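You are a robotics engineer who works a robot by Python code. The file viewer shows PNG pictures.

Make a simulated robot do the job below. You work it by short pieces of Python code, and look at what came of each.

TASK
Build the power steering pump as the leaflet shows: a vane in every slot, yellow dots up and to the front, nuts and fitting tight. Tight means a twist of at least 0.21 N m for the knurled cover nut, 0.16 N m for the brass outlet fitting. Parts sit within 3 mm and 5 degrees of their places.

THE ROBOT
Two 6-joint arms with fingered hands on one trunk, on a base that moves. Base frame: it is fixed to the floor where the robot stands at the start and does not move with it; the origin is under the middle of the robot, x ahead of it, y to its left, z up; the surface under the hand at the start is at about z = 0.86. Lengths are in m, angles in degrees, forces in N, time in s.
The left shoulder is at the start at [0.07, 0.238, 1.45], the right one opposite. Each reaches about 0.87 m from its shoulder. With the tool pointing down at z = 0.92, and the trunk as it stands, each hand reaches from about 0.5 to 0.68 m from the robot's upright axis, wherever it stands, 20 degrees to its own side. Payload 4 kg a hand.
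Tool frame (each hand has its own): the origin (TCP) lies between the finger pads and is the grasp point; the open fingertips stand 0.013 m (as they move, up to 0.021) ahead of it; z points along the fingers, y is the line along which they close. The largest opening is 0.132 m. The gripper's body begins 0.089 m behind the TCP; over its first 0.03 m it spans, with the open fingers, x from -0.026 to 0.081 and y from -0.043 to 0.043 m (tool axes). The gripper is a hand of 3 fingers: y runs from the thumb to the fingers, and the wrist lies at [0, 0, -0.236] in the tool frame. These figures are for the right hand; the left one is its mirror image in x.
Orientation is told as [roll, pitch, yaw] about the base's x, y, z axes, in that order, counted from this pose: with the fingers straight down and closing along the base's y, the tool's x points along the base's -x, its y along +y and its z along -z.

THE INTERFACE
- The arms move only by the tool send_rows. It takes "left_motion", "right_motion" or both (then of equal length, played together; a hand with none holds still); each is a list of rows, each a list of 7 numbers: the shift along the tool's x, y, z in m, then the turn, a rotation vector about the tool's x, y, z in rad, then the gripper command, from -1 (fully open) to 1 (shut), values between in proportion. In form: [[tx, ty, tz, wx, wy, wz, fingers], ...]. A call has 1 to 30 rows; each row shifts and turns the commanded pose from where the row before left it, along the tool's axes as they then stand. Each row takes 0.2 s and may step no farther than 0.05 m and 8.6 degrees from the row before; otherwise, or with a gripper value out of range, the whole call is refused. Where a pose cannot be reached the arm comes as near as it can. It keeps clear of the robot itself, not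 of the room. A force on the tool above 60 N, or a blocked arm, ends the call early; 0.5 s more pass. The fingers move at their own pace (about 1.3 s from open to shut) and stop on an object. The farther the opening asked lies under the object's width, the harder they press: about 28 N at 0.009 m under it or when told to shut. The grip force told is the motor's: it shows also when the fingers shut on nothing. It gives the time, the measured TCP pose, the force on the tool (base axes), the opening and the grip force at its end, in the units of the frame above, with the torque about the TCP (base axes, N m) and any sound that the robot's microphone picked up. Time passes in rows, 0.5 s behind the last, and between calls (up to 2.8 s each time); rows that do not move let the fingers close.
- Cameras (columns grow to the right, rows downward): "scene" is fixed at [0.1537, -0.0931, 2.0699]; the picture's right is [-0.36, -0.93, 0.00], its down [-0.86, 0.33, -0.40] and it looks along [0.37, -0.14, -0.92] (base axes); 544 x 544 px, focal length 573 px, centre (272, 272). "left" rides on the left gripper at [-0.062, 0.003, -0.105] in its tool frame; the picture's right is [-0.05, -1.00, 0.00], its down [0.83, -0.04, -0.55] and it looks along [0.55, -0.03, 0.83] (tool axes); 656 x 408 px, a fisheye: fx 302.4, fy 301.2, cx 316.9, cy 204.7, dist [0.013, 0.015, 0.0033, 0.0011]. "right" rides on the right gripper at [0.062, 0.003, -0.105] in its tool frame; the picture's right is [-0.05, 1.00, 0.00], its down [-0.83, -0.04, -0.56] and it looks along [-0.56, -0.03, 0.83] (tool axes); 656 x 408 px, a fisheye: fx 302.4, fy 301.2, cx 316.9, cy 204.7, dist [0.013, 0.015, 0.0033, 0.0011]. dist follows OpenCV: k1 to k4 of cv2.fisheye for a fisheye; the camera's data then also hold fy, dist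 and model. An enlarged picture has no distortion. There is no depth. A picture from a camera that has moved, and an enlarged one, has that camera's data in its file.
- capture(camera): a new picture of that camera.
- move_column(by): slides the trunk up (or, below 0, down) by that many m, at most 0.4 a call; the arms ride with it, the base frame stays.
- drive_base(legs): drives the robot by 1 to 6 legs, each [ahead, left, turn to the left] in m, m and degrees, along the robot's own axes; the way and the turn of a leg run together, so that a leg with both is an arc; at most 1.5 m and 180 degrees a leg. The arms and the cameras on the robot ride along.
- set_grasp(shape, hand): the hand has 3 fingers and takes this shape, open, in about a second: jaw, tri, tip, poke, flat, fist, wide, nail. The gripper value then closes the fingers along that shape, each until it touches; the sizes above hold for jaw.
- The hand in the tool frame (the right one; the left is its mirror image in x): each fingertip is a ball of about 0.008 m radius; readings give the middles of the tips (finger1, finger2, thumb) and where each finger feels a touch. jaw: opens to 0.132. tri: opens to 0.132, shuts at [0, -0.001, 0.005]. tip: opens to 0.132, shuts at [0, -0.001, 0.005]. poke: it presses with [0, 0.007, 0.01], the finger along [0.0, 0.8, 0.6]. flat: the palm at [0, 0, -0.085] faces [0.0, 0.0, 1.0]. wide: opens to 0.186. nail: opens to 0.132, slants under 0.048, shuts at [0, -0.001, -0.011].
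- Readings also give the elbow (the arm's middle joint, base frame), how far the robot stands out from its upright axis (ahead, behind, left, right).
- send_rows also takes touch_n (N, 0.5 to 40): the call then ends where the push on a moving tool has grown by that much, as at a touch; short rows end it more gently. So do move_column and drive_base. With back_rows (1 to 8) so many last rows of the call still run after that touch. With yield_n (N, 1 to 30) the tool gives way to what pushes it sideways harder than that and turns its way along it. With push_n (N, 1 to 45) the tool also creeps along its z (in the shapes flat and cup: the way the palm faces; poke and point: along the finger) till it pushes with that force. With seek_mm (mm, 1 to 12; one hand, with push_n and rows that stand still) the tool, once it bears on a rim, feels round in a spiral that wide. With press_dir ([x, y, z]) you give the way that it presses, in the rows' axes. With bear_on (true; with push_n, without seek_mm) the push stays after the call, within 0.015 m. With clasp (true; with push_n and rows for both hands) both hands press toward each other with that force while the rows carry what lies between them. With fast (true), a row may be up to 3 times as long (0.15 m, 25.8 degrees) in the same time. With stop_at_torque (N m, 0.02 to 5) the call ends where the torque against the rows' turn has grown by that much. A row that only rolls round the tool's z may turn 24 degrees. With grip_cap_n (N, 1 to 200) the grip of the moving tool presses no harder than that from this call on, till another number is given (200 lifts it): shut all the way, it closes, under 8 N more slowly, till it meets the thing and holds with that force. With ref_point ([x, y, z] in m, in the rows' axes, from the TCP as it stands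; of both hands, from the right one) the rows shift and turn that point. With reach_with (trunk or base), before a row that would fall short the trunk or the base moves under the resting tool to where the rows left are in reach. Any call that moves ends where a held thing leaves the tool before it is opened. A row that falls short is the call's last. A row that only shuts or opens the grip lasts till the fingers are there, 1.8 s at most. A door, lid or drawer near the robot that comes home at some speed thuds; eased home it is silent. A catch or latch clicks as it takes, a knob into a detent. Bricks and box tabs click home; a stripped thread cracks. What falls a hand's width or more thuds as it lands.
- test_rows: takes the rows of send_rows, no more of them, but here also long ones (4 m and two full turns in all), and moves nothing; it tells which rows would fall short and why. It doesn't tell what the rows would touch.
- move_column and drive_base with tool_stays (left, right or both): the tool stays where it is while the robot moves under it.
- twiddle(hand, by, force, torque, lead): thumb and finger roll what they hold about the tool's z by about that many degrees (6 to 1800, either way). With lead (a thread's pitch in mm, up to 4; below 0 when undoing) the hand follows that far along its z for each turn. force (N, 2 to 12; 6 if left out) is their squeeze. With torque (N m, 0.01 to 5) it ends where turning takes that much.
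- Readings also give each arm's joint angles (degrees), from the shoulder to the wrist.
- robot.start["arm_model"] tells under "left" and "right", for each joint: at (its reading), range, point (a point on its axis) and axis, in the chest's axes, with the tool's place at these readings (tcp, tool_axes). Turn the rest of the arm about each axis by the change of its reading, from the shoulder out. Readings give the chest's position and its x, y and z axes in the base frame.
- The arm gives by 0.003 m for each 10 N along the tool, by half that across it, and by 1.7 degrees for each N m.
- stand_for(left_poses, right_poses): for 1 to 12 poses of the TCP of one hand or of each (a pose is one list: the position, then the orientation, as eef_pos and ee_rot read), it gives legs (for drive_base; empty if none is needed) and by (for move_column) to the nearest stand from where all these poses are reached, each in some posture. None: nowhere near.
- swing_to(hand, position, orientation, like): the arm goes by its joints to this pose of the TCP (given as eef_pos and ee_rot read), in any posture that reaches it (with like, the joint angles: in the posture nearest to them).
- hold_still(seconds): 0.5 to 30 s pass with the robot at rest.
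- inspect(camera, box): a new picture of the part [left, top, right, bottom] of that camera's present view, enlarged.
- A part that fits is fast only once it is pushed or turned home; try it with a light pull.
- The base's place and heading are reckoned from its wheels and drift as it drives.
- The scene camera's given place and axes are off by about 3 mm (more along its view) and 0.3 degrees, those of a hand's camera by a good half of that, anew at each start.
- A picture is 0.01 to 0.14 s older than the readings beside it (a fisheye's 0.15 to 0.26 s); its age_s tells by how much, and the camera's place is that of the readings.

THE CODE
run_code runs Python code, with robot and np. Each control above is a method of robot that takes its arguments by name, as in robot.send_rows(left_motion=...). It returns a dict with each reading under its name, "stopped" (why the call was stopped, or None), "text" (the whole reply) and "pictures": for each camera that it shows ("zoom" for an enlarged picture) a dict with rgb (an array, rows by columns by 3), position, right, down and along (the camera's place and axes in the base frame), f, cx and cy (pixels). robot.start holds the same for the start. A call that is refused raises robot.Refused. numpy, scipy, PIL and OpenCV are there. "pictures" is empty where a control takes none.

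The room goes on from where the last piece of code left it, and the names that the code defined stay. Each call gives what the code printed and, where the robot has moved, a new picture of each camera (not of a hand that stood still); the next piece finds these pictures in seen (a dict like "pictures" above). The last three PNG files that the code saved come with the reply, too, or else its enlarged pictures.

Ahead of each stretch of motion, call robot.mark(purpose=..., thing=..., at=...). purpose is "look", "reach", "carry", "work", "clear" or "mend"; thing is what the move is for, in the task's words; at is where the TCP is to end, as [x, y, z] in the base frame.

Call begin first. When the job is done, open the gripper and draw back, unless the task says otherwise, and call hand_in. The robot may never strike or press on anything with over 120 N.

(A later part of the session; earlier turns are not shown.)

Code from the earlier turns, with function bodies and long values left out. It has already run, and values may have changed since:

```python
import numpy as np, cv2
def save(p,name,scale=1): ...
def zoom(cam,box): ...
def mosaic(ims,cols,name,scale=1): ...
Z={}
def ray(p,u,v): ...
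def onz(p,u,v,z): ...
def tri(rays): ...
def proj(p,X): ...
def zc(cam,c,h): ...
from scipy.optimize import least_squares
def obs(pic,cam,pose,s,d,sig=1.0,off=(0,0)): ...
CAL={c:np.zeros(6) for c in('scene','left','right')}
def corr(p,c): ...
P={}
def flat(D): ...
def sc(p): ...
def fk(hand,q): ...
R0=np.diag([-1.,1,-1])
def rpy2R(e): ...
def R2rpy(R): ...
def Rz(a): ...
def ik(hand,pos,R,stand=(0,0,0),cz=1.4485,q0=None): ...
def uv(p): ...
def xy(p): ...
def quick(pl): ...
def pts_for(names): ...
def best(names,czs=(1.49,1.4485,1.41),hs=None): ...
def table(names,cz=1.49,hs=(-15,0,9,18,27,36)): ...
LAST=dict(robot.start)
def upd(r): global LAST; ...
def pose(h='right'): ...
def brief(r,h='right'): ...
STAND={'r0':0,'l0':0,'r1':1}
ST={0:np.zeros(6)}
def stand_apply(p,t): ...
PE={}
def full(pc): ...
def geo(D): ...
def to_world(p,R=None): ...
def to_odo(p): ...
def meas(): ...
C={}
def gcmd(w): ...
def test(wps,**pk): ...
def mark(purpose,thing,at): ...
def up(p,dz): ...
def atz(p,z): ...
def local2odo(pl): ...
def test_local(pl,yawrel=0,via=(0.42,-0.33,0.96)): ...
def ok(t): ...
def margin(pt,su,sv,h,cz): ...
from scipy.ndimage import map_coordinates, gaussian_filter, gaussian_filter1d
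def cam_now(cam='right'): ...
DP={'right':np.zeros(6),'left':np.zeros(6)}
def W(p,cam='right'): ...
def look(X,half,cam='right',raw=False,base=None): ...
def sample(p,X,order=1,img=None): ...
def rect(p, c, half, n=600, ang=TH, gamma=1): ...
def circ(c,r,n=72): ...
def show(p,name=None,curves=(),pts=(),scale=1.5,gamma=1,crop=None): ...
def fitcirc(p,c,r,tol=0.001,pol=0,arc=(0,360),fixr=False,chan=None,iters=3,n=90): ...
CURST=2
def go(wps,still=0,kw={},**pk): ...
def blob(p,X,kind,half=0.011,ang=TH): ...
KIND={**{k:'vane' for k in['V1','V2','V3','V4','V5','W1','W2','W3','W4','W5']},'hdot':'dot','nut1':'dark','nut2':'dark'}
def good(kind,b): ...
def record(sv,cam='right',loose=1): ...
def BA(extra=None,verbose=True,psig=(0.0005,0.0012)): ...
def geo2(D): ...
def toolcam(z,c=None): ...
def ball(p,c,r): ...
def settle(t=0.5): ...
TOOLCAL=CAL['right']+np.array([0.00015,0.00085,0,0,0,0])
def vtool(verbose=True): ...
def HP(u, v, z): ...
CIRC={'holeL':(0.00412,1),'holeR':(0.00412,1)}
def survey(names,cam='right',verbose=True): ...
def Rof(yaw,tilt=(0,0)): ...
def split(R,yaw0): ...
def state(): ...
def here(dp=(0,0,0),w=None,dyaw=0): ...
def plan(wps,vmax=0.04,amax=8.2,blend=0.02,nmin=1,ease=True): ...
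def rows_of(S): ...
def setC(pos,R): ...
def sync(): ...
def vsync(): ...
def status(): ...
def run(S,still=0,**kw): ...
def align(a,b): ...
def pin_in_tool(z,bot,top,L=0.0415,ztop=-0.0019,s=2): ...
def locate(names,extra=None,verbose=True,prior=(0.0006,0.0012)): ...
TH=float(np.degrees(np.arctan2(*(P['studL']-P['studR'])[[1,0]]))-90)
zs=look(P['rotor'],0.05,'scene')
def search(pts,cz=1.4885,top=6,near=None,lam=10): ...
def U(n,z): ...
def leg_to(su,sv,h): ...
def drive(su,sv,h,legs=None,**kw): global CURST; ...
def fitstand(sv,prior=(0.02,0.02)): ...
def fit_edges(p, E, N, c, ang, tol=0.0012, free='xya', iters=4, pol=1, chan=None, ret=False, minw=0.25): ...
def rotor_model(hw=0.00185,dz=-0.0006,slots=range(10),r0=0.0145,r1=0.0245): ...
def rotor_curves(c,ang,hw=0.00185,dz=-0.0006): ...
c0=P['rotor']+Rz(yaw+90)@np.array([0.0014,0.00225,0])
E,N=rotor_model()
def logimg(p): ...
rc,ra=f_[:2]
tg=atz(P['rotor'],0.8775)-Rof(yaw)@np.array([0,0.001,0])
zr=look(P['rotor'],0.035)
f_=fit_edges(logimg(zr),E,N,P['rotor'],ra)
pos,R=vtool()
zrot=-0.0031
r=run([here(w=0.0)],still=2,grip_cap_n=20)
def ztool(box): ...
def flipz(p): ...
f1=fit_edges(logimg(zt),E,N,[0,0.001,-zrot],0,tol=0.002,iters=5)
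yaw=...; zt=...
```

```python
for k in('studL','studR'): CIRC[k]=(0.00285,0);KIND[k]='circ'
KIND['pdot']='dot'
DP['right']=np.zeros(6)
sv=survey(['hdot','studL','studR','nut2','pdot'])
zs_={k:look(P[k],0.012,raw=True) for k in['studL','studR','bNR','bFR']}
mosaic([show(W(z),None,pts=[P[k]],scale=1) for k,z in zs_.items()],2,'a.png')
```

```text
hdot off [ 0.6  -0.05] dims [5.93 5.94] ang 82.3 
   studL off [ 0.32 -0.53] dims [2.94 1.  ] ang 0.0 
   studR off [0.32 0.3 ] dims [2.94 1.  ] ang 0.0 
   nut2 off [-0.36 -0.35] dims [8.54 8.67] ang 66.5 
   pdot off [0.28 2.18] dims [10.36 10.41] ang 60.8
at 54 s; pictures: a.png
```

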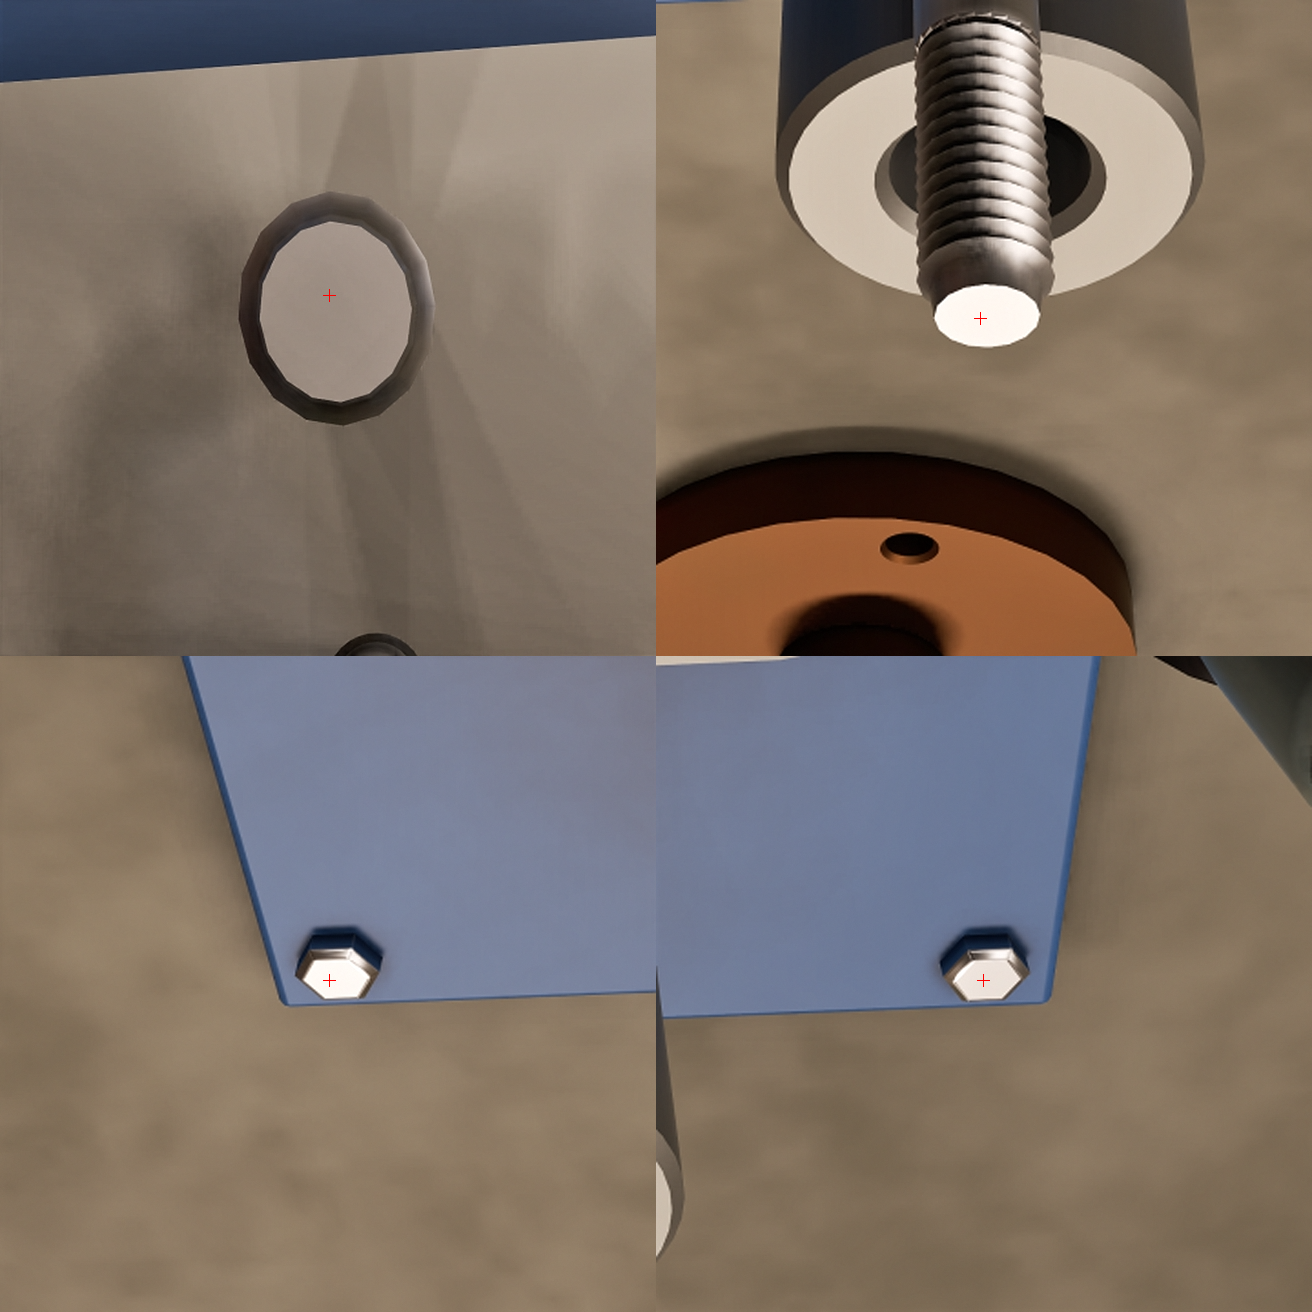

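```python
for k in('studL','studR'): CIRC[k]=(0.00294,0)
sv.update(bNR=(zs_['bNR'],np.array([337,979-656.])),bFR=(zs_['bFR'],np.array([986-656,980-656.])))
ps=record(sv);s,SD=BA(geo2,verbose=False);DP['right']=PE[ps];print(PE[ps]*1000,CAL['right']*1000)
TH=float(np.degrees(np.arctan2(*(P['studL']-P['studR'])[[1,0]]))-90);print(TH,P['shaft'])
f2=fit_edges(logimg(zt),E,N,[0.0005,0.0011,0.0024],f1[1]);print(f2)
RB=R0@f2[0]+[0,0,0.0195]   # rotor's bottom centre in the tool
pos,R=vsync();print('rel shaft',(pos+R@RB-P['shaft'])*1000)
yaw=TH+90-180-f2[1]
tg=up(P['shaft'],0.002)-Rof(yaw)@RB
go([(up(tg,0.004),yaw,None,(0,0)),(tg,)],vmax=0.006,still=2)
sv=locate(['hdot','studL','studR','nut2','pdot']);pos,R=vsync();print('rel shaft',(pos+R@RB-P['shaft'])*1000,'yaw err',C['yaw']-yaw)
```

```text
[-0.1537 -0.0282 -0.4204 -0.6142 -0.5555  0.3   ] [ 1.2203  0.2415 -0.6087 -2.2106  2.2956  0.1649]
13.260178508479612 [ 0.4609 -0.203   0.9266]
(array([0.0006, 0.0011, 0.0024]), np.float64(0.4252106237450011), 5.323706881734858e-05, 0.84)
   vision tool [ 0.4582 -0.202   0.9542] [  0.03  -0.16 -77.  ] vis-cmd mm [-1.76  0.77 -0.84]
rel shaft [-1.5613  0.7277 10.417 ]
t 55.0 stop: None | pos [0.4621, -0.213, 0.9472] rot [0.0, -0.2, -78.4] F [0.9, 0.1, -1.4] T [-0.02, -0.01, -0.01] w 0.0437 gf 20.3 q [29.3, -4.7, 0.0, 59.0, -4.3, -88.3, 41.7]
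    right_touch: [[0.0094, 0.0245, 0.0053], [-0.0102, 0.0252, 0.0048], [-0.0002, -0.0251, 0.0036]]
    right joints allow a turn about the tool's z of: [130.0, -210.0]
    meanF [0.29, 0.11, -2.7]
   world [ 0.4608 -0.203   0.9473] yaw -77.13 tilt [-0.19 -0.05] | meas-cmd mm [ 1.1  -0.3   1.53] dyaw 0.04 dtilt [-0.19 -0.05]
   locate ['hdot', 'studL', 'studR', 'nut2', 'pdot'] DP [-1.01  0.34  0.51  0.66 -1.53  0.71] res 0.7
   vision tool [ 0.4605 -0.2033  0.9461] [ -0.01  -0.21 -76.98] vis-cmd mm [ 0.8  -0.53  0.32]
rel shaft [ 0.8171 -0.5913  2.3186] yaw err 0.1813435275272468
at 55 s; pictures: scene, right, 458_zoom.png, 459_zoom.png, 460_zoom.png
```

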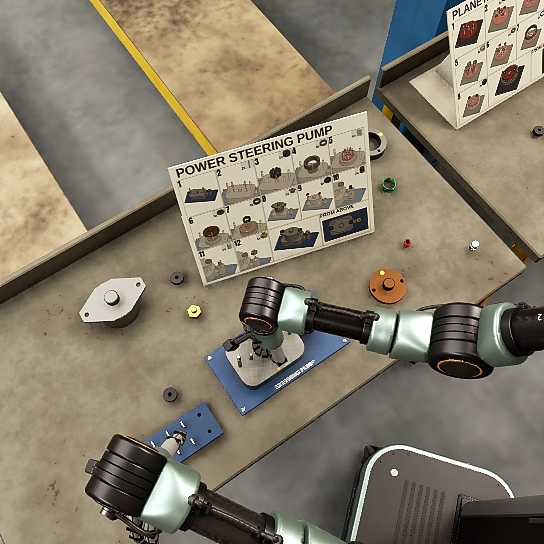

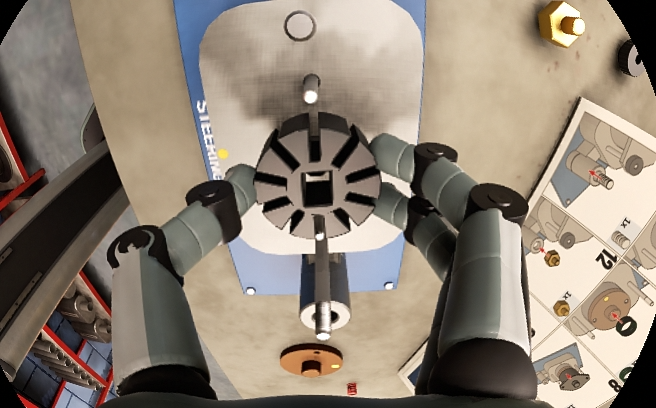

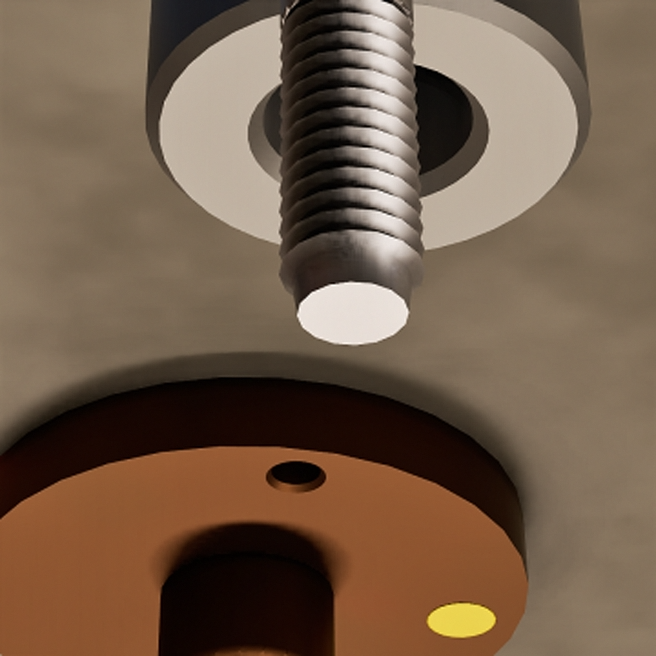

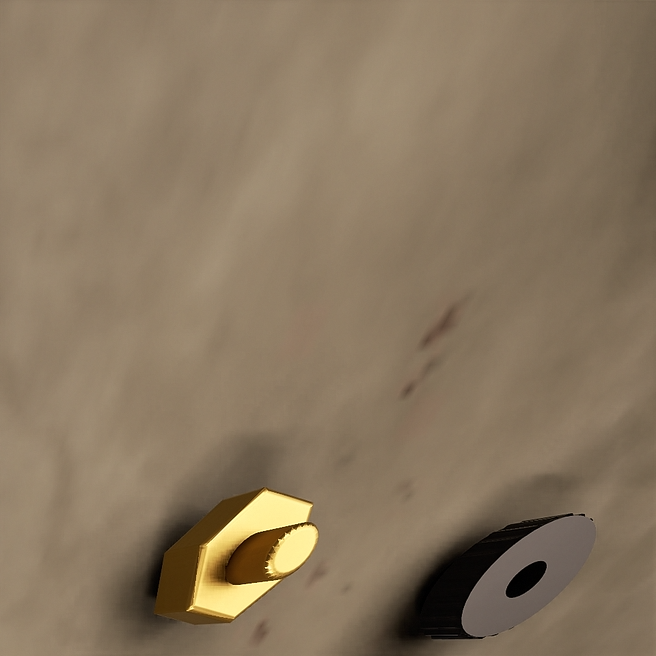

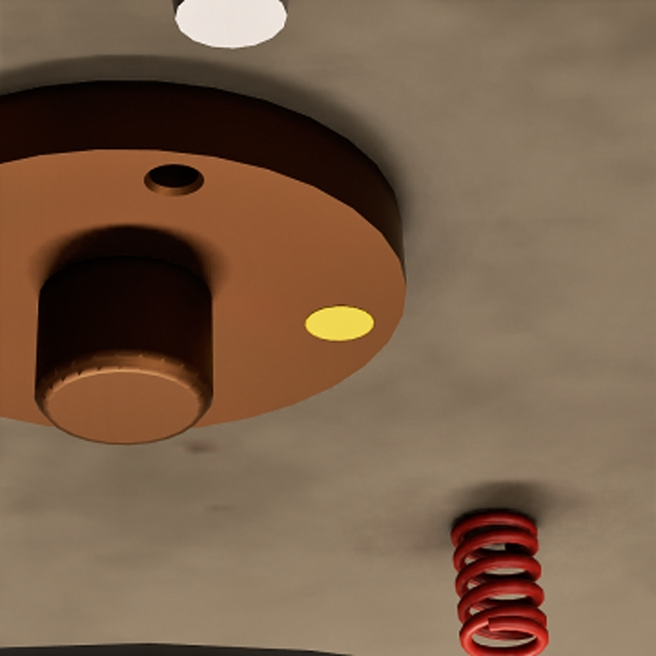

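```python
e=pos+R@RB-P['shaft']
p1=C['p']-np.array([e[0]*.75,e[1]*.75,0.0015])
mark('work','rotor',up(p1,-0.021))
r=go([(p1,),(up(p1,-0.026),)],vmax=0.003,blend=.0005,kw=dict(touch_n=6),ease=False)
r=settle()
sv=locate(['hdot','studL','studR','pdot']);pos,R=vtool();print('rel shaft',(pos+R@RB-P['shaft'])*1000)
zr=W(zoom('right',[235,100,400,250]));f_=fit_edges(logimg(zr),E,N,P['shaft'],TH+90);print(f_)
show(zr,'a.png',rotor_curves(*f_[:2]),scale=1.5,gamma=.7);
```

```text
t 57.6 stop: stopped in row 10 (right hand): the force on the tool changed by as much as was asked; the commanded pose now lies on the row's line, as far along as the tool got | pos [0.4608, -0.2128, 0.9272] rot [0.1, -0.2, -78.4] F [-0.3, 0.6, -1.5] T [0.01, 0.0, 0.02] w 0.0437 gf 19.7 q [30.0, -4.6, 0.0, 54.1, -4.2, -84.1, 41.9]
    right_touch: [[0.0104, 0.0244, 0.0043], [-0.0097, 0.025, 0.0054], [-0.0004, -0.0256, 0.0039]]
    right joints allow a turn about the tool's z of: [130.0, -210.0]
    stopped in row 10 (right hand): the force on the tool changed by as much as was asked; the commanded pose now lies on the row's line, as far along as the tool got
   world [ 0.4595 -0.2029  0.9273] yaw -77.13 tilt [-0.17 -0.14] | meas-cmd mm [-0.4  -0.04  8.71] dyaw -0.14 dtilt [ 0.03 -0.11]
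t 58.1 stop: None | pos [0.4608, -0.2129, 0.9272] rot [0.1, -0.2, -78.4] F [-1.6, 0.2, 0.1] T [0.0, -0.02, -0.01] w 0.0437 gf 19.9 q [30.0, -4.6, 0.0, 54.1, -4.2, -84.1, 41.9]
    right_touch: [[0.0096, 0.0247, 0.0049], [-0.0104, 0.0252, 0.0056], [-0.0003, -0.0248, 0.0035]]
   tips [[0.0116, 0.0298, 0.0048], [-0.0113, 0.0299, 0.0041], [-0.0003, -0.0313, 0.0041]]
   world [ 0.4595 -0.203   0.9273] yaw -77.13 tilt [-0.17 -0.14] | meas-cmd mm [ 0.  -0.1 -0. ] dyaw 0.00 dtilt [0. 0.]
   locate ['hdot', 'studL', 'studR', 'pdot'] DP [ 0.66  0.04  0.5   0.04 -1.94  0.24] res 0.8
   vision tool [ 0.4604 -0.2033  0.9253] [  0.14  -0.14 -76.99] vis-cmd mm [ 0.85 -0.42 -1.96]
rel shaft [  0.7004  -0.5832 -18.4243]
(array([ 0.4616, -0.2044,  0.9266]), np.float64(103.26275104540235), 1.9977725830618667e-05, 0.7)
at 58 s; pictures: scene, right, a.png
```

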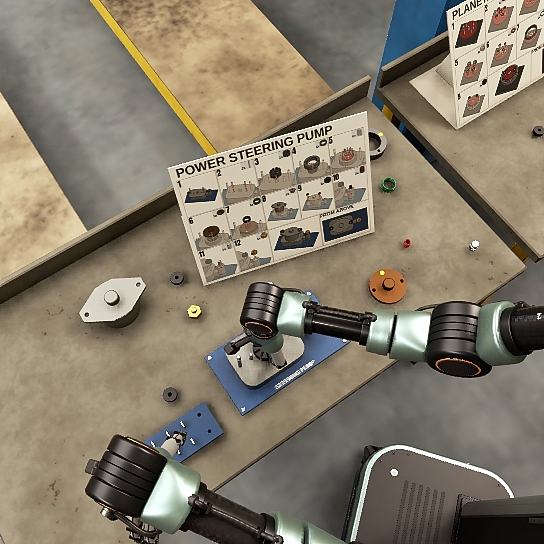

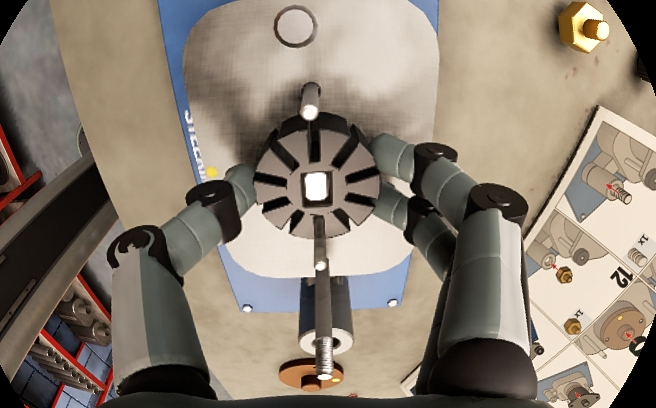

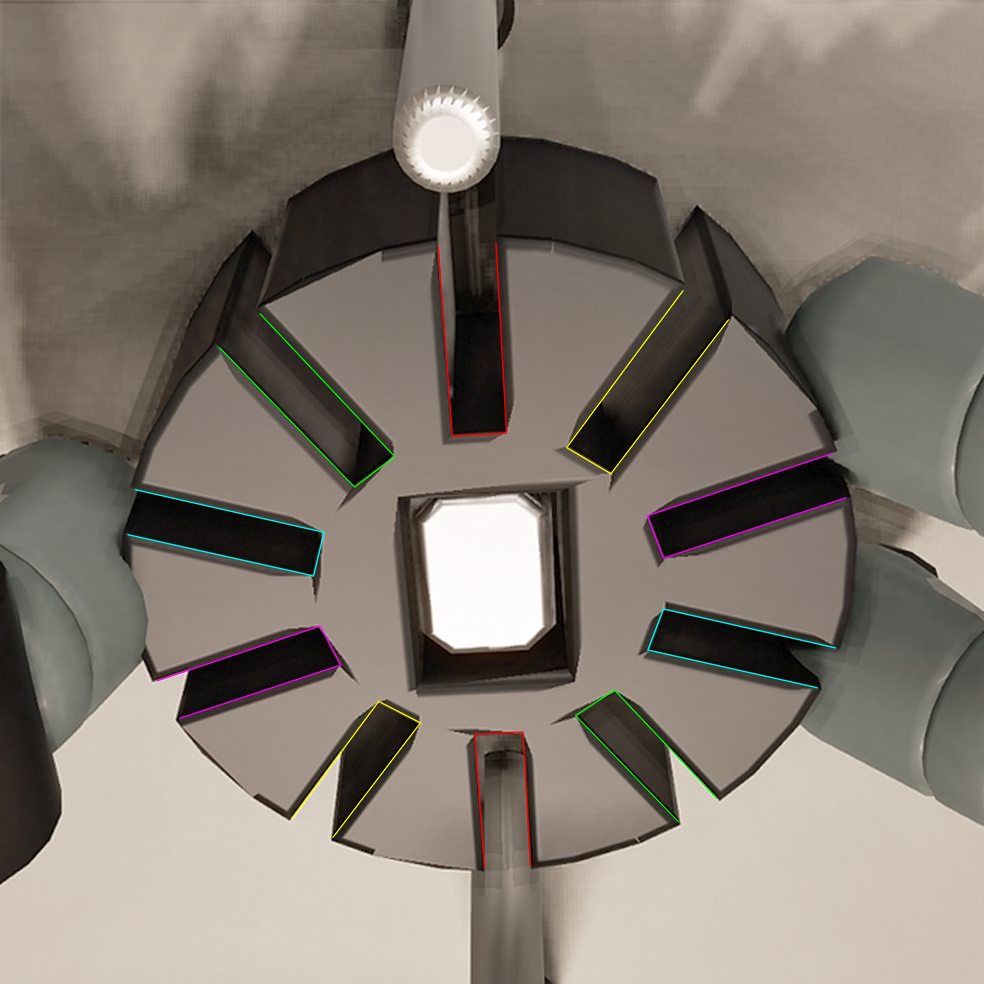

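```python
vsync()
mark('clear','rotor',up(C['p'],0.07))
r=run([here(dp=(0,0,-0.0012)),here(dp=(0,0,-0.0012),w=0.066)])
# leaflet's base corner from the picture taken over the rotor
pk=dict(robot.start['pictures']['right']);
for k in('position','right','down','along'): pk[k]=full('r5_ring')[k]
print('leaflet corner?',onz(pk,628,50,.861),onz(pk,582,0,.861))
for st in[(0.06,-0.60,39),(0.04,-0.58,39)]:
    print([round(float(margin(p,*[np.array(float(v)) for v in st],1.4885)),1) for p in(U('ring',.876),U('ring',.96),np.array([.625,-.895,.97]))])
mark('reach','ring',P['ring'])
go([(up(C['p'],0.08),),(HP(-70,-20,1.005),),(HP(-60,-200,1.0),-55,0.08),(np.r_[xy([0.41,-0.80])[:2],0.97],-24,0.10)],blend=0.035)
zs=look(P['shaft'],0.05,'scene');f_=fit_edges(logimg(zs),E,N,atz(P['shaft'],.9256),TH+90);print(f_,(f_[0]-P['shaft'])*1000)
show(zs,'a.png',rotor_curves(*f_[:2]),scale=1.5,gamma=.7)
save(look(atz(P['shaft'],.92),0.05,'left'),'b.png',1.5)
```

```text
vision tool [ 0.4604 -0.2033  0.9253] [  0.14  -0.14 -76.99] vis-cmd mm [ 0.85 -0.42 -1.96]
t 59.3 stop: None | pos [0.4612, -0.2131, 0.924] rot [0.0, -0.2, -78.4] F [-0.4, 0.3, 0.7] T [0.01, 0.0, 0.0] w 0.0654 gf 0.1 q [30.0, -4.6, 0.0, 53.7, -4.2, -83.8, 41.9]
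    right joints allow a turn about the tool's z of: [130.0, -210.0]
   world [ 0.4599 -0.2032  0.9241] yaw -77.13 tilt [-0.19 -0.05] | meas-cmd mm [-0.45  0.13 -0.04] dyaw -0.14 dtilt [-0.09  0.12]
leaflet corner? [ 0.839  -0.5535  0.861 ] [ 0.7827 -0.5524  0.861 ]
[18.1, 5.4, -30.0]
[14.5, 5.5, -30.0]
Traceback (most recent call last):
  File "code53", line 12, in <module>
    go([(up(C['p'],0.08),),(HP(-70,-20,1.005),),(HP(-60,-200,1.0),-55,0.08),(np.r_[xy([0.41,-0.80])[:2],0.97],-24,0.10)],blend=0.035)
    ~~^^^^^^^^^^^^^^^^^^^^^^^^^^^^^^^^^^^^^^^^^^^^^^^^^^^^^^^^^^^^^^^^^^^^^^^^^^^^^^^^^^^^^^^^^^^^^^^^^^^^^^^^^^^^^^^^^^^^^^^^^^^^^^^
  File "code23", line 15, in go
    if not ok(t): raise RuntimeError(t['text'])
                  ^^^^^^^^^^^^^^^^^^^^^^^^^^^^^
RuntimeError: right hand would fall short: row 16, 17 (row 16: the arm can't take that pose from this posture; short by 0.018 m and 2.0 degrees; no clear posture reaches the last pose from here; it does with the base 0.0 m ahead and 0.1 to the left; it does with the tool turned by [-14.0, 6.0, 0.0] degrees about the base axes; with reach_with the robot looks for a place from which the rows are in reach)
right fingertips at the last pose, as now bent (base frame): [[0.577, -0.655, 0.964], [0.598, -0.666, 0.964], [0.552, -0.736, 0.965]]
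at 59 s; pictures: scene, right
```

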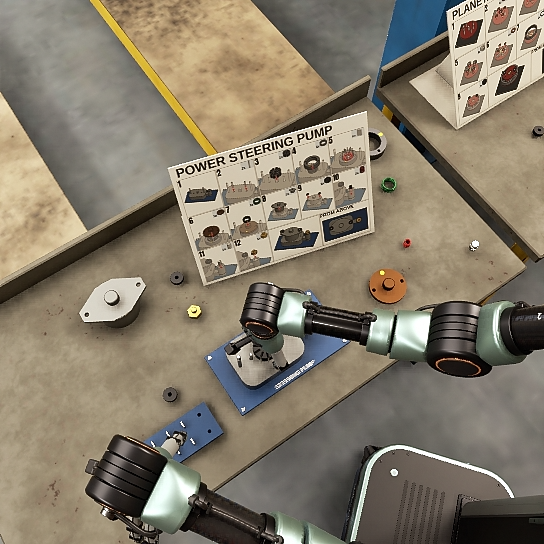

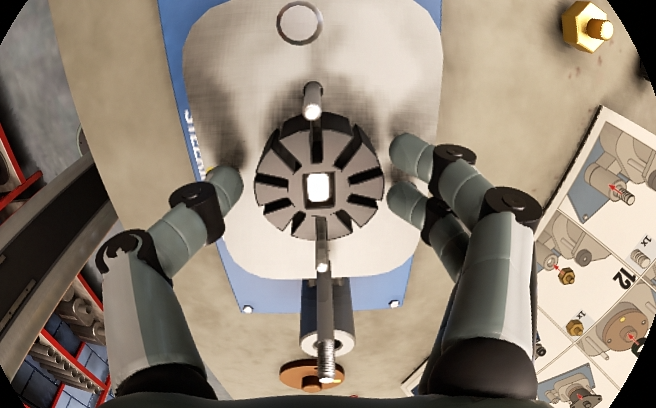

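```python
def legclear(su,sv,h):
    d=Rz(-h)@np.array([0.27-su,-0.86-sv,0]);return np.hypot(max(abs(d[0])-.235,0),max(abs(d[1])-.21,0))
def locpt(p,st): return Rz(-st[2])@(np.array(p)-[st[0],st[1],0])
for st in[(0.10,-0.56,20),(0.12,-0.54,18),(0.10,-0.60,24),(0.08,-0.62,27),(0.10,-0.52,18)]:
    print(st,round(legclear(*st),3),locpt(U('ring',.9),st),[round(float(margin(p,*[np.array(float(v)) for v in st],1.4885)),1) for p in(U('ring',.876),U('ring',.96),np.array([.64,-.88,.95]))])
print()
vp=[U('W5',.88),U('W5',.93),U('V5',.88),U('V5',.93),U('shaft',.925),U('shaft',.975)]
for st in[(-0.08,0.19,9),(-0.13,0.10,18),(-0.15,0.11,18),(-0.18,0.02,27),(-0.02,0.26,0),(-0.1,0.15,13)]:
    print(st,locpt(U('shaft',.9),st),[round(float(margin(p,*[np.array(float(v)) for v in st],1.4885)),1) for p in vp],np.round(quick(locpt(U('shaft',.94),st)-[.005,0,1.4885])[:5],2))
```

```text
(0.1, -0.56, 20) 0.13 [ 0.477  -0.4544  0.9   ] [18.6, 25.7, 19.0]
(0.12, -0.54, 18) 0.141 [ 0.4673 -0.4503  0.9   ] [22.6, 25.3, 18.0]
(0.1, -0.6, 24) 0.097 [ 0.4604 -0.45    0.9   ] [25.0, 25.3, 17.4]
(0.08, -0.62, 27) 0.09 [ 0.4631 -0.4648  0.9   ] [21.3, 26.3, 16.6]
(0.1, -0.52, 18) 0.166 [ 0.4802 -0.4755  0.9   ] [13.5, 27.1, 17.5]

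(-0.08, 0.19, 9) [ 0.399  -0.5627  0.9   ] [2.5, 1.3, 4.2, 3.4, 16.9, 10.4] [ 2.26 44.94 69.06 77.64  0.56]
(-0.13, 0.1, 18) [ 0.3814 -0.548   0.9   ] [1.5, 0.2, 3.9, 3.1, 15.4, 7.9] [-3.6  46.66 75.62 76.74  0.54]
(-0.15, 0.11, 18) [ 0.3973 -0.5637  0.9   ] [4.0, 3.2, 6.1, 5.7, 16.7, 10.0] [ 1.92 45.2  69.2  77.46  0.56]
(-0.18, 0.02, 27) [ 0.3718 -0.5524  0.9   ] [4.4, 3.8, 7.0, 6.7, 14.0, 5.9] [-5.85 48.26 76.58 75.45  0.54]
(-0.02, 0.26, 0) [ 0.4221 -0.5634  0.9   ] [3.2, 2.0, 3.8, 2.9, 19.6, 14.0] [ 8.54 42.01 63.58 78.92  0.57]
(-0.1, 0.15, 13) [ 0.3872 -0.5547  0.9   ] [1.5, 0.2, 3.6, 2.7, 15.8, 8.7] [-1.56 46.17 73.17 77.01  0.55]
at 59 s; pictures: none, as the robot has not moved
```

```python
mark('reach','ring',P['ring'])
pl=to_world(local2odo([0.36,-0.48,0.955]));print(uv(pl))
go([(up(C['p'],0.08),),(HP(-70,-20,1.005),),(HP(-60,-170,1.0),-45,0.08),(pl,-10,0.10)],blend=0.035)
zs=look(P['shaft'],0.05,'scene');f_=fit_edges(logimg(zs),E,N,atz(P['shaft'],.9256),TH+90);print(f_,(f_[0]-P['shaft'])*1000)
show(zs,'a.png',rotor_curves(*f_[:2]),scale=1.5,gamma=.7)
save(look(atz(P['shaft'],.92),0.05,'left'),'b.png',1.5)
def stand_now():
    x,y,hd=LAST['robot x, y, heading'];p=uv(to_world([x,y,0]));return p[0],p[1],hd+np.degrees(ST[CURST][5])-TH
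def legs_via(sts):
    a=stand_now();L=[]
    for b in sts:
        dh=b[2]-a[2];d=Rz(-a[2])@np.array([b[0]-a[0],b[1]-a[1],0])
        if abs(dh)>0.01: t=np.radians(dh)/2;d=Rz(-dh/2)@d*t/np.sin(t)
        L.append([round(float(d[0]),4),round(float(d[1]),4),round(float(dh),2)]);a=b
    return L
print(stand_now())
drive(0,0,0,legs=legs_via([(-0.11,-0.55,21),(0.11,-0.56,21)]))
print(stand_now(),uv(C['p']))
b=cam_now();show(W(b),'c.png',pts=[P[k] for k in['rdot','rh1','rh2','green']],scale=2);
```

```text
[ 0.4141 -0.6516  0.9551]
t 63.0 stop: None | pos [0.5432, -0.5507, 0.9547] rot [-0.1, 0.3, -11.7] F [0.5, 0.5, 0.1] T [0.01, 0.01, 0.02] w 0.0989 gf 0.0 q [-13.1, 46.4, 0.0, 94.8, 45.7, -80.3, -23.8]
    right joints allow a turn about the tool's z of: [190.0, -140.0]
   world [ 0.5494 -0.5389  0.9548] yaw -10.43 tilt [-0.04  0.31] | meas-cmd mm [-3.1   0.43 -0.3 ] dyaw -0.43 dtilt [0.07 0.48]
(array([ 0.462 , -0.2036,  0.9256]), np.float64(103.64123789758705), 0.00014854864002544966, 0.425) [ 1.0495 -0.5906 -1.0497]
(np.float64(-0.16777032246198392), np.float64(-0.505312671734949), np.float64(39.01405062306972))
leg [[0.0278, -0.0679, -18.01], [0.2018, -0.0882, 0.0]]
t 66.4 stop: None | pos [0.7891, -0.7262, 0.9535] rot [0.0, 0.1, -29.4] F [-0.1, 0.5, 0.2] T [0.0, 0.02, 0.0] w 0.0989 gf 0.1 q [-13.3, 46.4, 0.0, 94.9, 45.7, -80.0, -23.8]
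[0.2284, -0.5255, 33.0]
t 66.9 stop: None | pos [0.789, -0.7262, 0.9535] rot [0.0, 0.1, -29.4] F [0.6, 0.0, 1.1] T [-0.01, 0.03, 0.03] w 0.0989 gf 0.0 q [-13.1, 46.3, 0.0, 94.7, 45.6, -80.0, -23.9]
   tips [[0.0124, 0.0578, 0.0056], [-0.0121, 0.0586, 0.0057], [-0.0001, -0.059, 0.0036]]
   world [ 0.7991 -0.7088  0.9536] yaw -28.13 tilt [0.05 0.09] | meas-cmd mm [ 246.55 -169.56   -1.5 ] dyaw -18.13 dtilt [0.16 0.26]
(np.float64(0.10837570823765726), np.float64(-0.5605649992641824), np.float64(21.01405062306972)) [ 0.6152 -0.8732  0.9536]
at 67 s; pictures: scene, right, left, a.png, b.png, c.png
```

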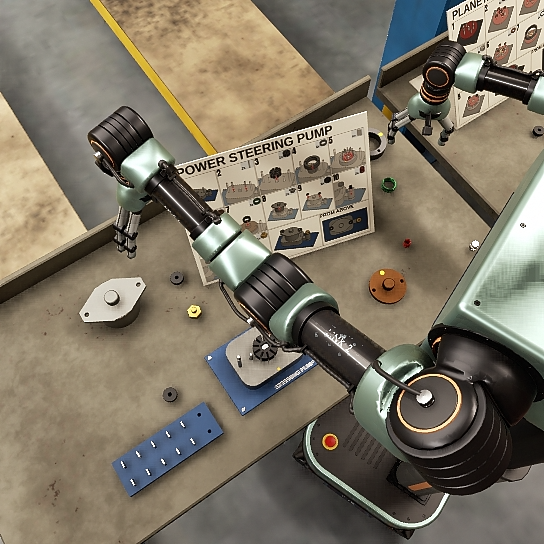

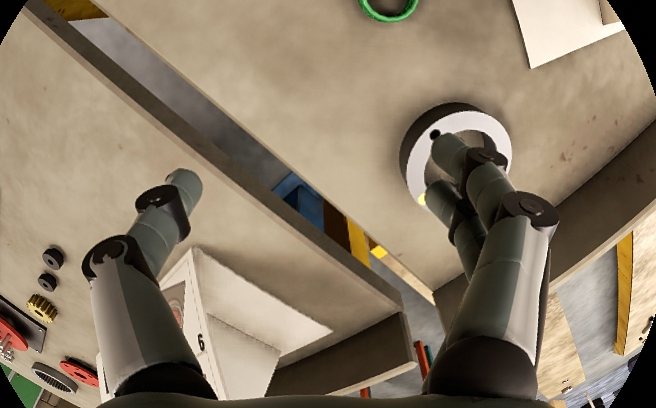

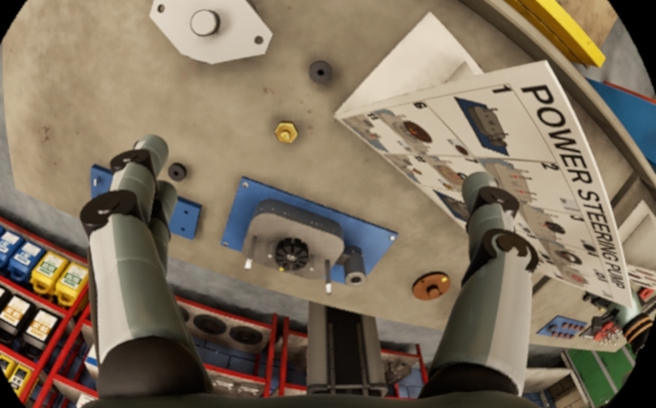

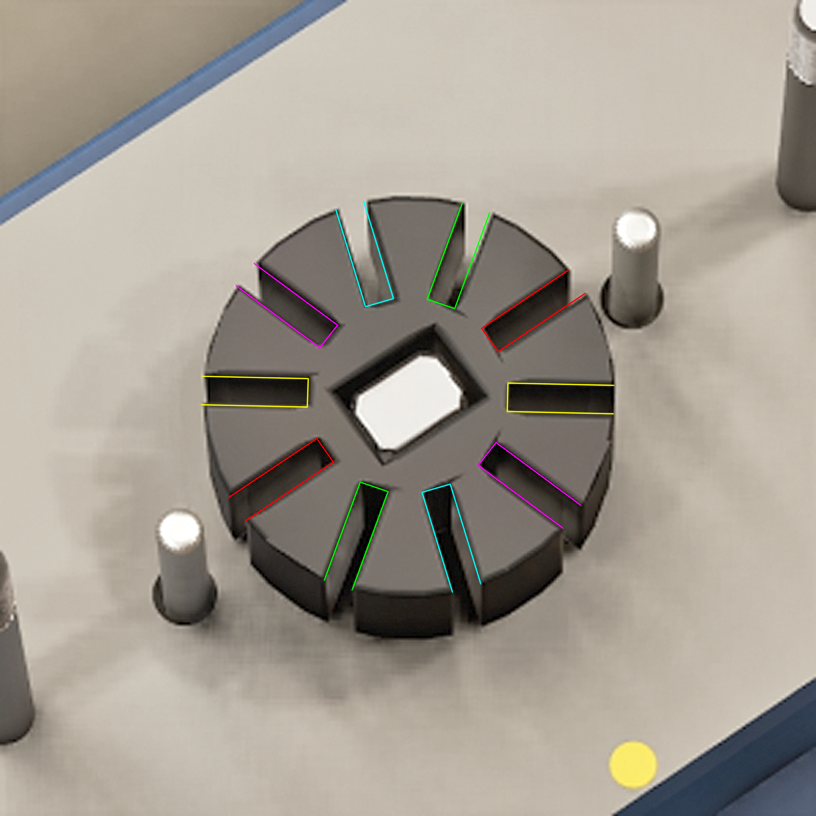

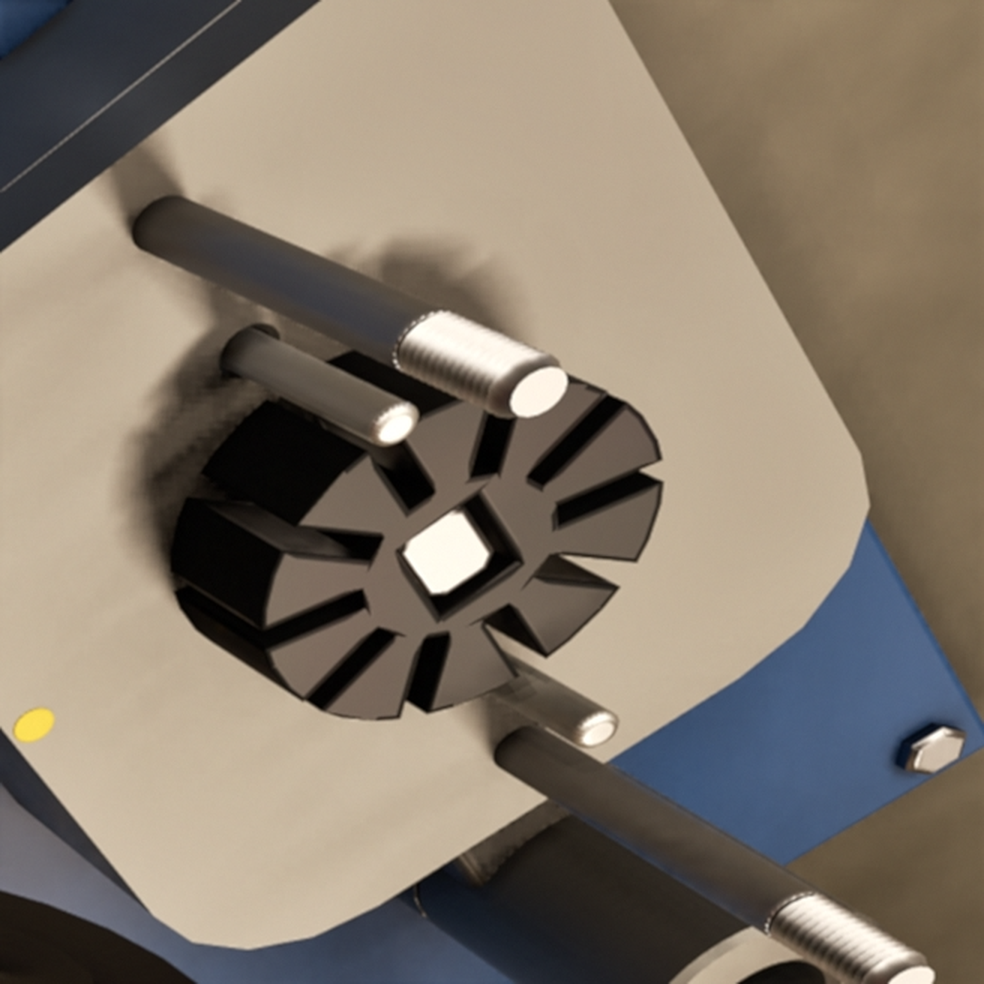

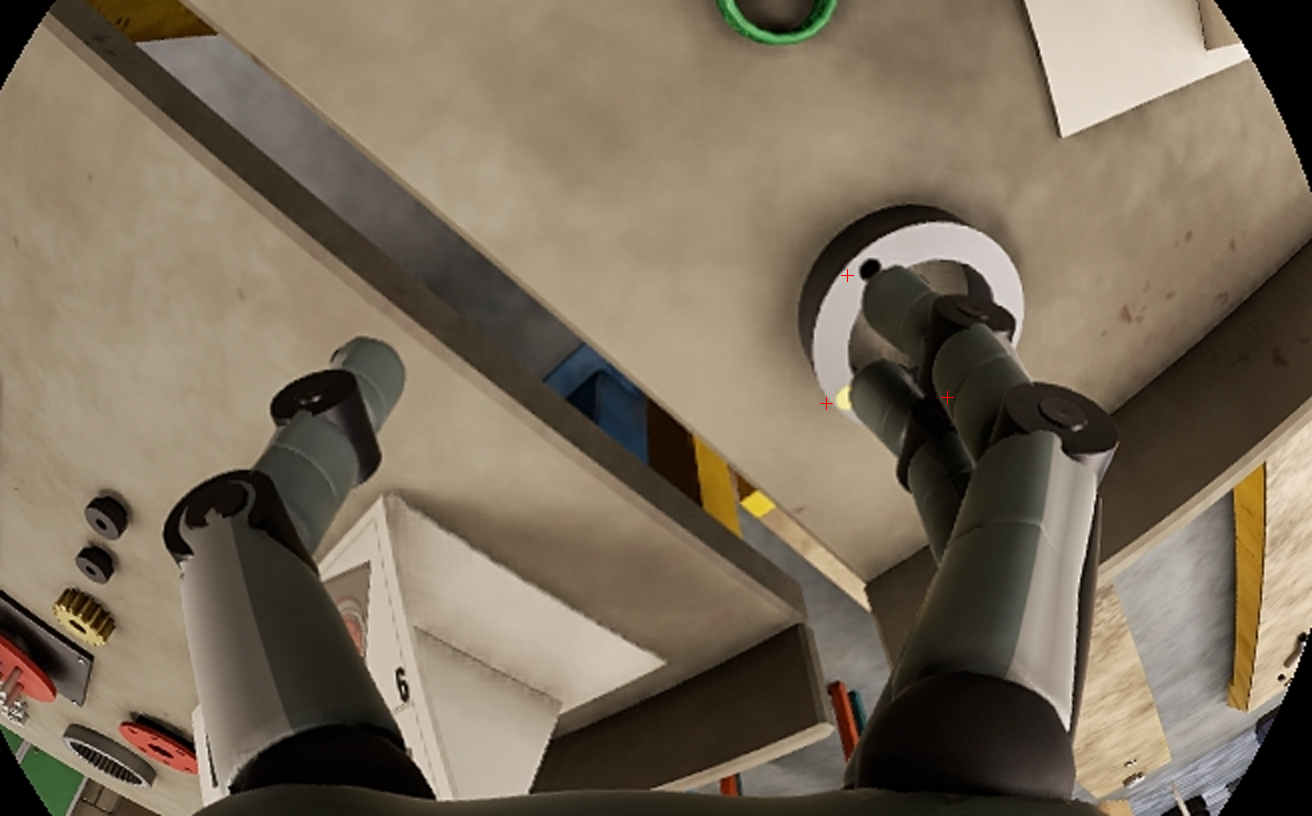

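```python
pw=W(b);h1=onz(pw,870/2,269/2,P['rh1'][2]);d=h1-P['rh1'];print(d)
zr=look(P['ring']+d,0.055,raw=True)
c,r_,e,fr=fitcirc(W(zr),P['ring']+d,0.042,tol=0.003,iters=5,fixr=True);print(c,r_,e,fr)
c1,r1,e,fr=fitcirc(logimg(W(zr)),h1,0.004,tol=0.002,pol=1,iters=4);print(c1,r1,e,fr)
fitstand({'ring':(zr,proj(W(zr),c)),'rh1':(zr,proj(W(zr),c1))},prior=(0.02,0.01))
print('leaflet foot',onz(W(b),1062/2,137/2,.861),'strut',onz(W(b),1205/2,48/2,.861))
for z0 in(0.856,0.858,0.860): print(z0,fitcirc(full('r5_ring'),atz(P['ring'],z0),0.042,tol=0.002,arc=(150,250),fixr=True)[0]-P['ring'])
yaw=-10
tg=atz(P['ring'],0.877)
go([(atz(tg,0.94)+[-0.01,-0.01,0],yaw,0.104,(0,0)),(atz(tg,0.91),)],still=2)
zr=look(P['ring'],0.055);show(zr,'a.png',[circ(P['ring'],.042),circ(P['rh1'],.004),circ(P['rh2'],.004)],scale=2);
```

```text
[0.0017 0.0079 0.    ]
[ 0.8761 -0.6321  0.8812] 0.042 4.612207135347435e-05 0.5444444444444444
[ 0.8424 -0.6422  0.8815] 0.0033905865002732344 3.159873328685949e-05 0.7666666666666667
stand ['ring', 'rh1'] [-0.25  4.72  0.08  0.01 -0.02 14.56] DP [-0.   -0.05  0.08  0.06 -0.1   0.02] res [0.6 0.1 0.6 0.1]
leaflet foot [ 0.8374 -0.5547  0.861 ] strut [ 0.8292 -0.4714  0.861 ]
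0.856 [ 0.0006 -0.0013 -0.0252]
0.858 [ 0.0016 -0.0002 -0.0232]
0.86 [-0.0007  0.0001 -0.0212]
t 68.4 stop: None | pos [0.8679, -0.652, 0.9088] rot [0.1, 0.1, -10.6] F [0.0, 0.3, -0.2] T [0.01, -0.02, 0.01] w 0.1043 gf 0.0 q [12.7, 27.3, 0.0, 67.1, 26.9, -82.1, -56.5]
    right joints allow a turn about the tool's z of: [220.0, -110.0]
    meanF [0.5, 0.06, -0.03]
   world [ 0.8742 -0.6411  0.9089] yaw -9.77 tilt [0.12 0.08] | meas-cmd mm [ 0.35 -0.64 -1.12] dyaw 0.23 dtilt [0.12 0.08]
at 68 s; pictures: scene, right, a.png
```

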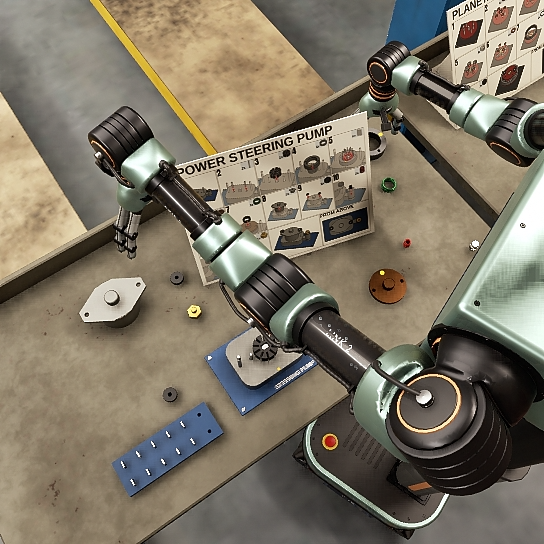

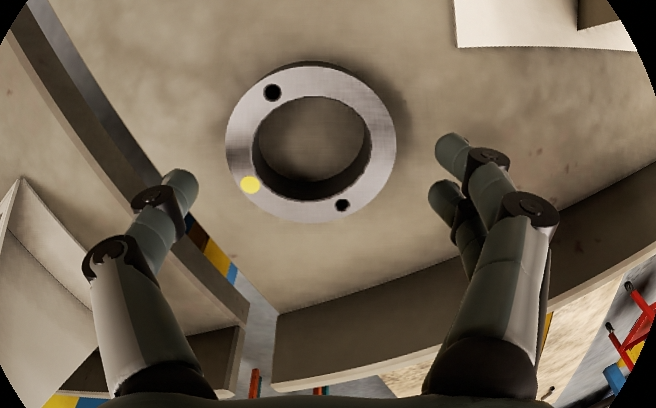

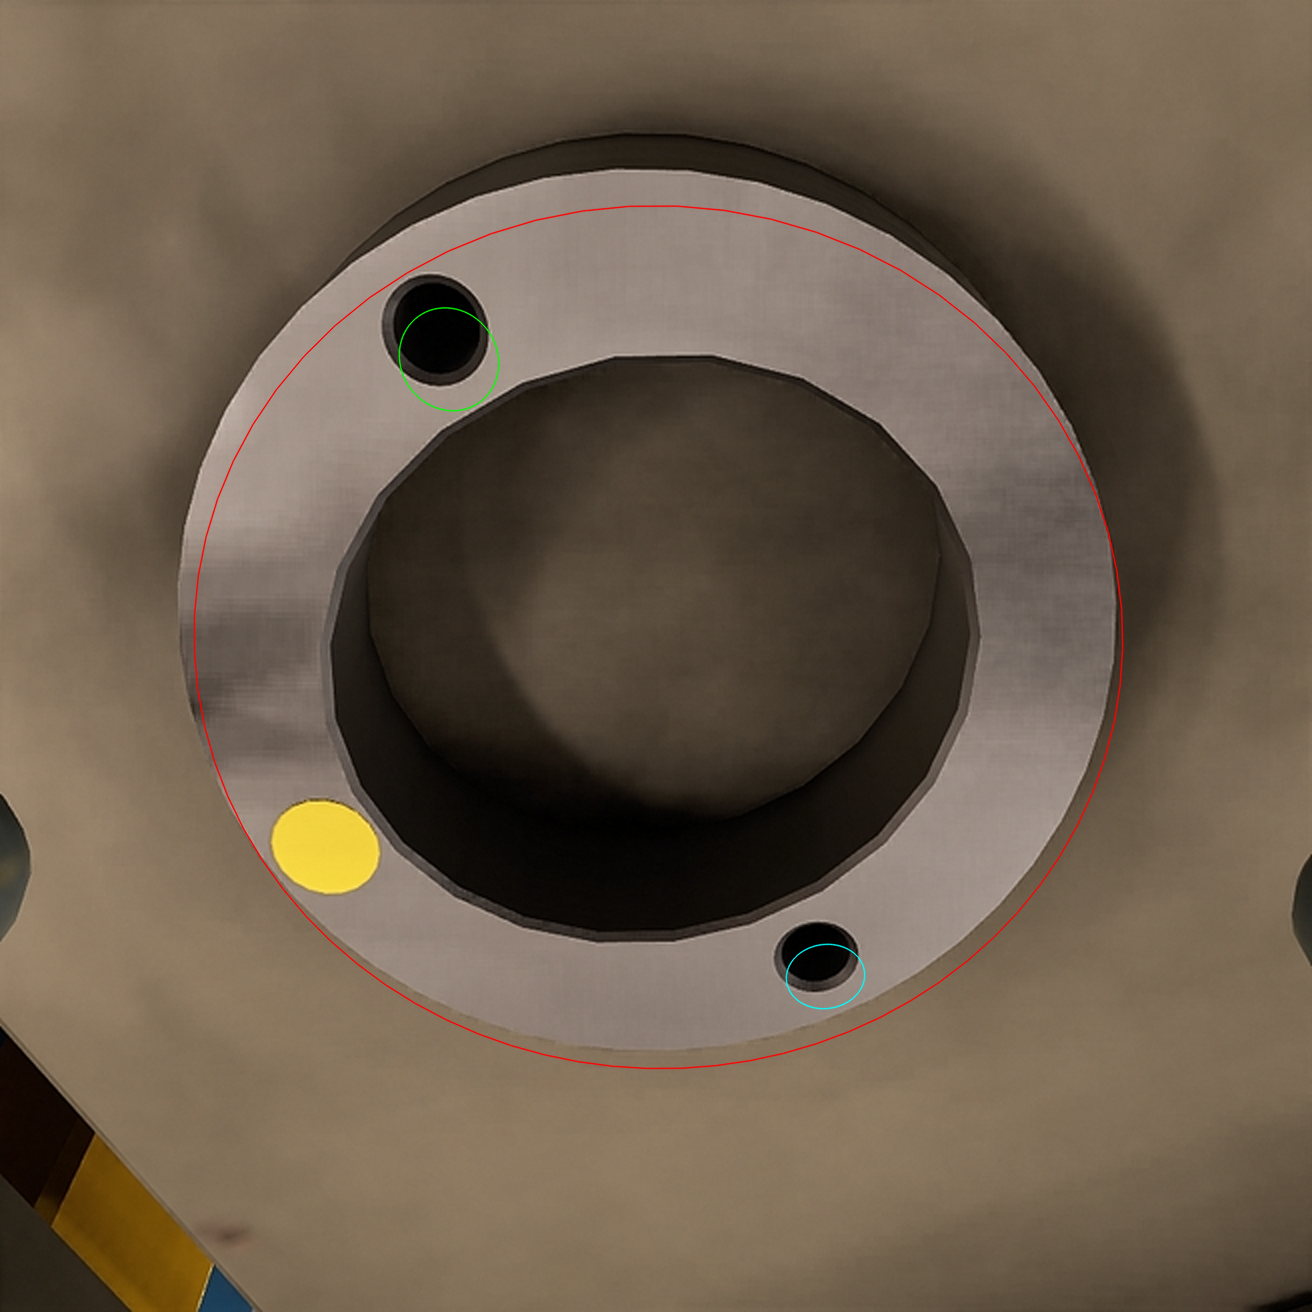

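```python
def ring_model(R_out=0.042,hr=0.00339,dz=-0.0007,n_out=60,arc=(0,360)):
    E=[];N=[];pol=[]
    for s_ in(1,-1):
        for a in np.linspace(0,2*np.pi,30,endpoint=False):
            d=np.array([np.cos(a),np.sin(a),0]);E.append(np.array([s_*0.0345,0,dz])+hr*d);N.append(d);pol.append(1)
    return np.array(E),np.array(N),np.array(pol)
ER,NR,PR=ring_model()
a1=onz(zr,436/2,330/2,.8812);a2=onz(zr,817/2,957/2,.8812);print(np.linalg.norm(a1-a2))
ang=np.degrees(np.arctan2(*(a2-a1)[[1,0]]))
fr=fit_edges(logimg(zr),ER,NR,(a1+a2)/2,ang,free='xyza');print(fr)
print(fitcirc(zr,fr[0],0.042,tol=0.0008))
for z0 in(0.856,0.858,0.860): print(z0,(fitcirc(zr,atz(fr[0],z0),0.0418,tol=0.0012,arc=(140,200),fixr=True,pol=1)[0]-fr[0])*1000)
print(blob(zr,fr[0]+Rz(ang-90)@[0.0357,0,0],'dot'))
pos,R=vtool();print('in tool',R.T@(fr[0]-pos)*1000)
show(zr,'a.png',[circ(fr[0],.0418),circ(atz(fr[0],.858),.0418),circ(fr[0],.0265),circ(fr[0],.029)],scale=2);
```

```text
0.06921326847234281
(array([ 0.871 , -0.6409,  0.8814]), np.float64(16.135630675974912), 5.492178484754959e-05, 0.95)
(array([ 0.8711, -0.6409,  0.8814]), np.float64(0.04195267951836262), 3.069635220759315e-05, 0.6222222222222222)
0.856 [  0.2786  -0.1249 -25.3881]
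0.858 [  0.0903  -0.0319 -23.3881]
0.86 [ -0.0986   0.0694 -21.3881]
(array([ 0.8811, -0.6753,  0.8814]), array([0.0103, 0.0104]), np.float64(-27.871010233670635))
   vision tool [ 0.8736 -0.6394  0.9091] [ 0.2   0.12 -9.74] vis-cmd mm [-0.2   1.15 -0.87]
in tool [ 2.2409 -2.0591 27.7435]
at 68 s; pictures: a.png
```

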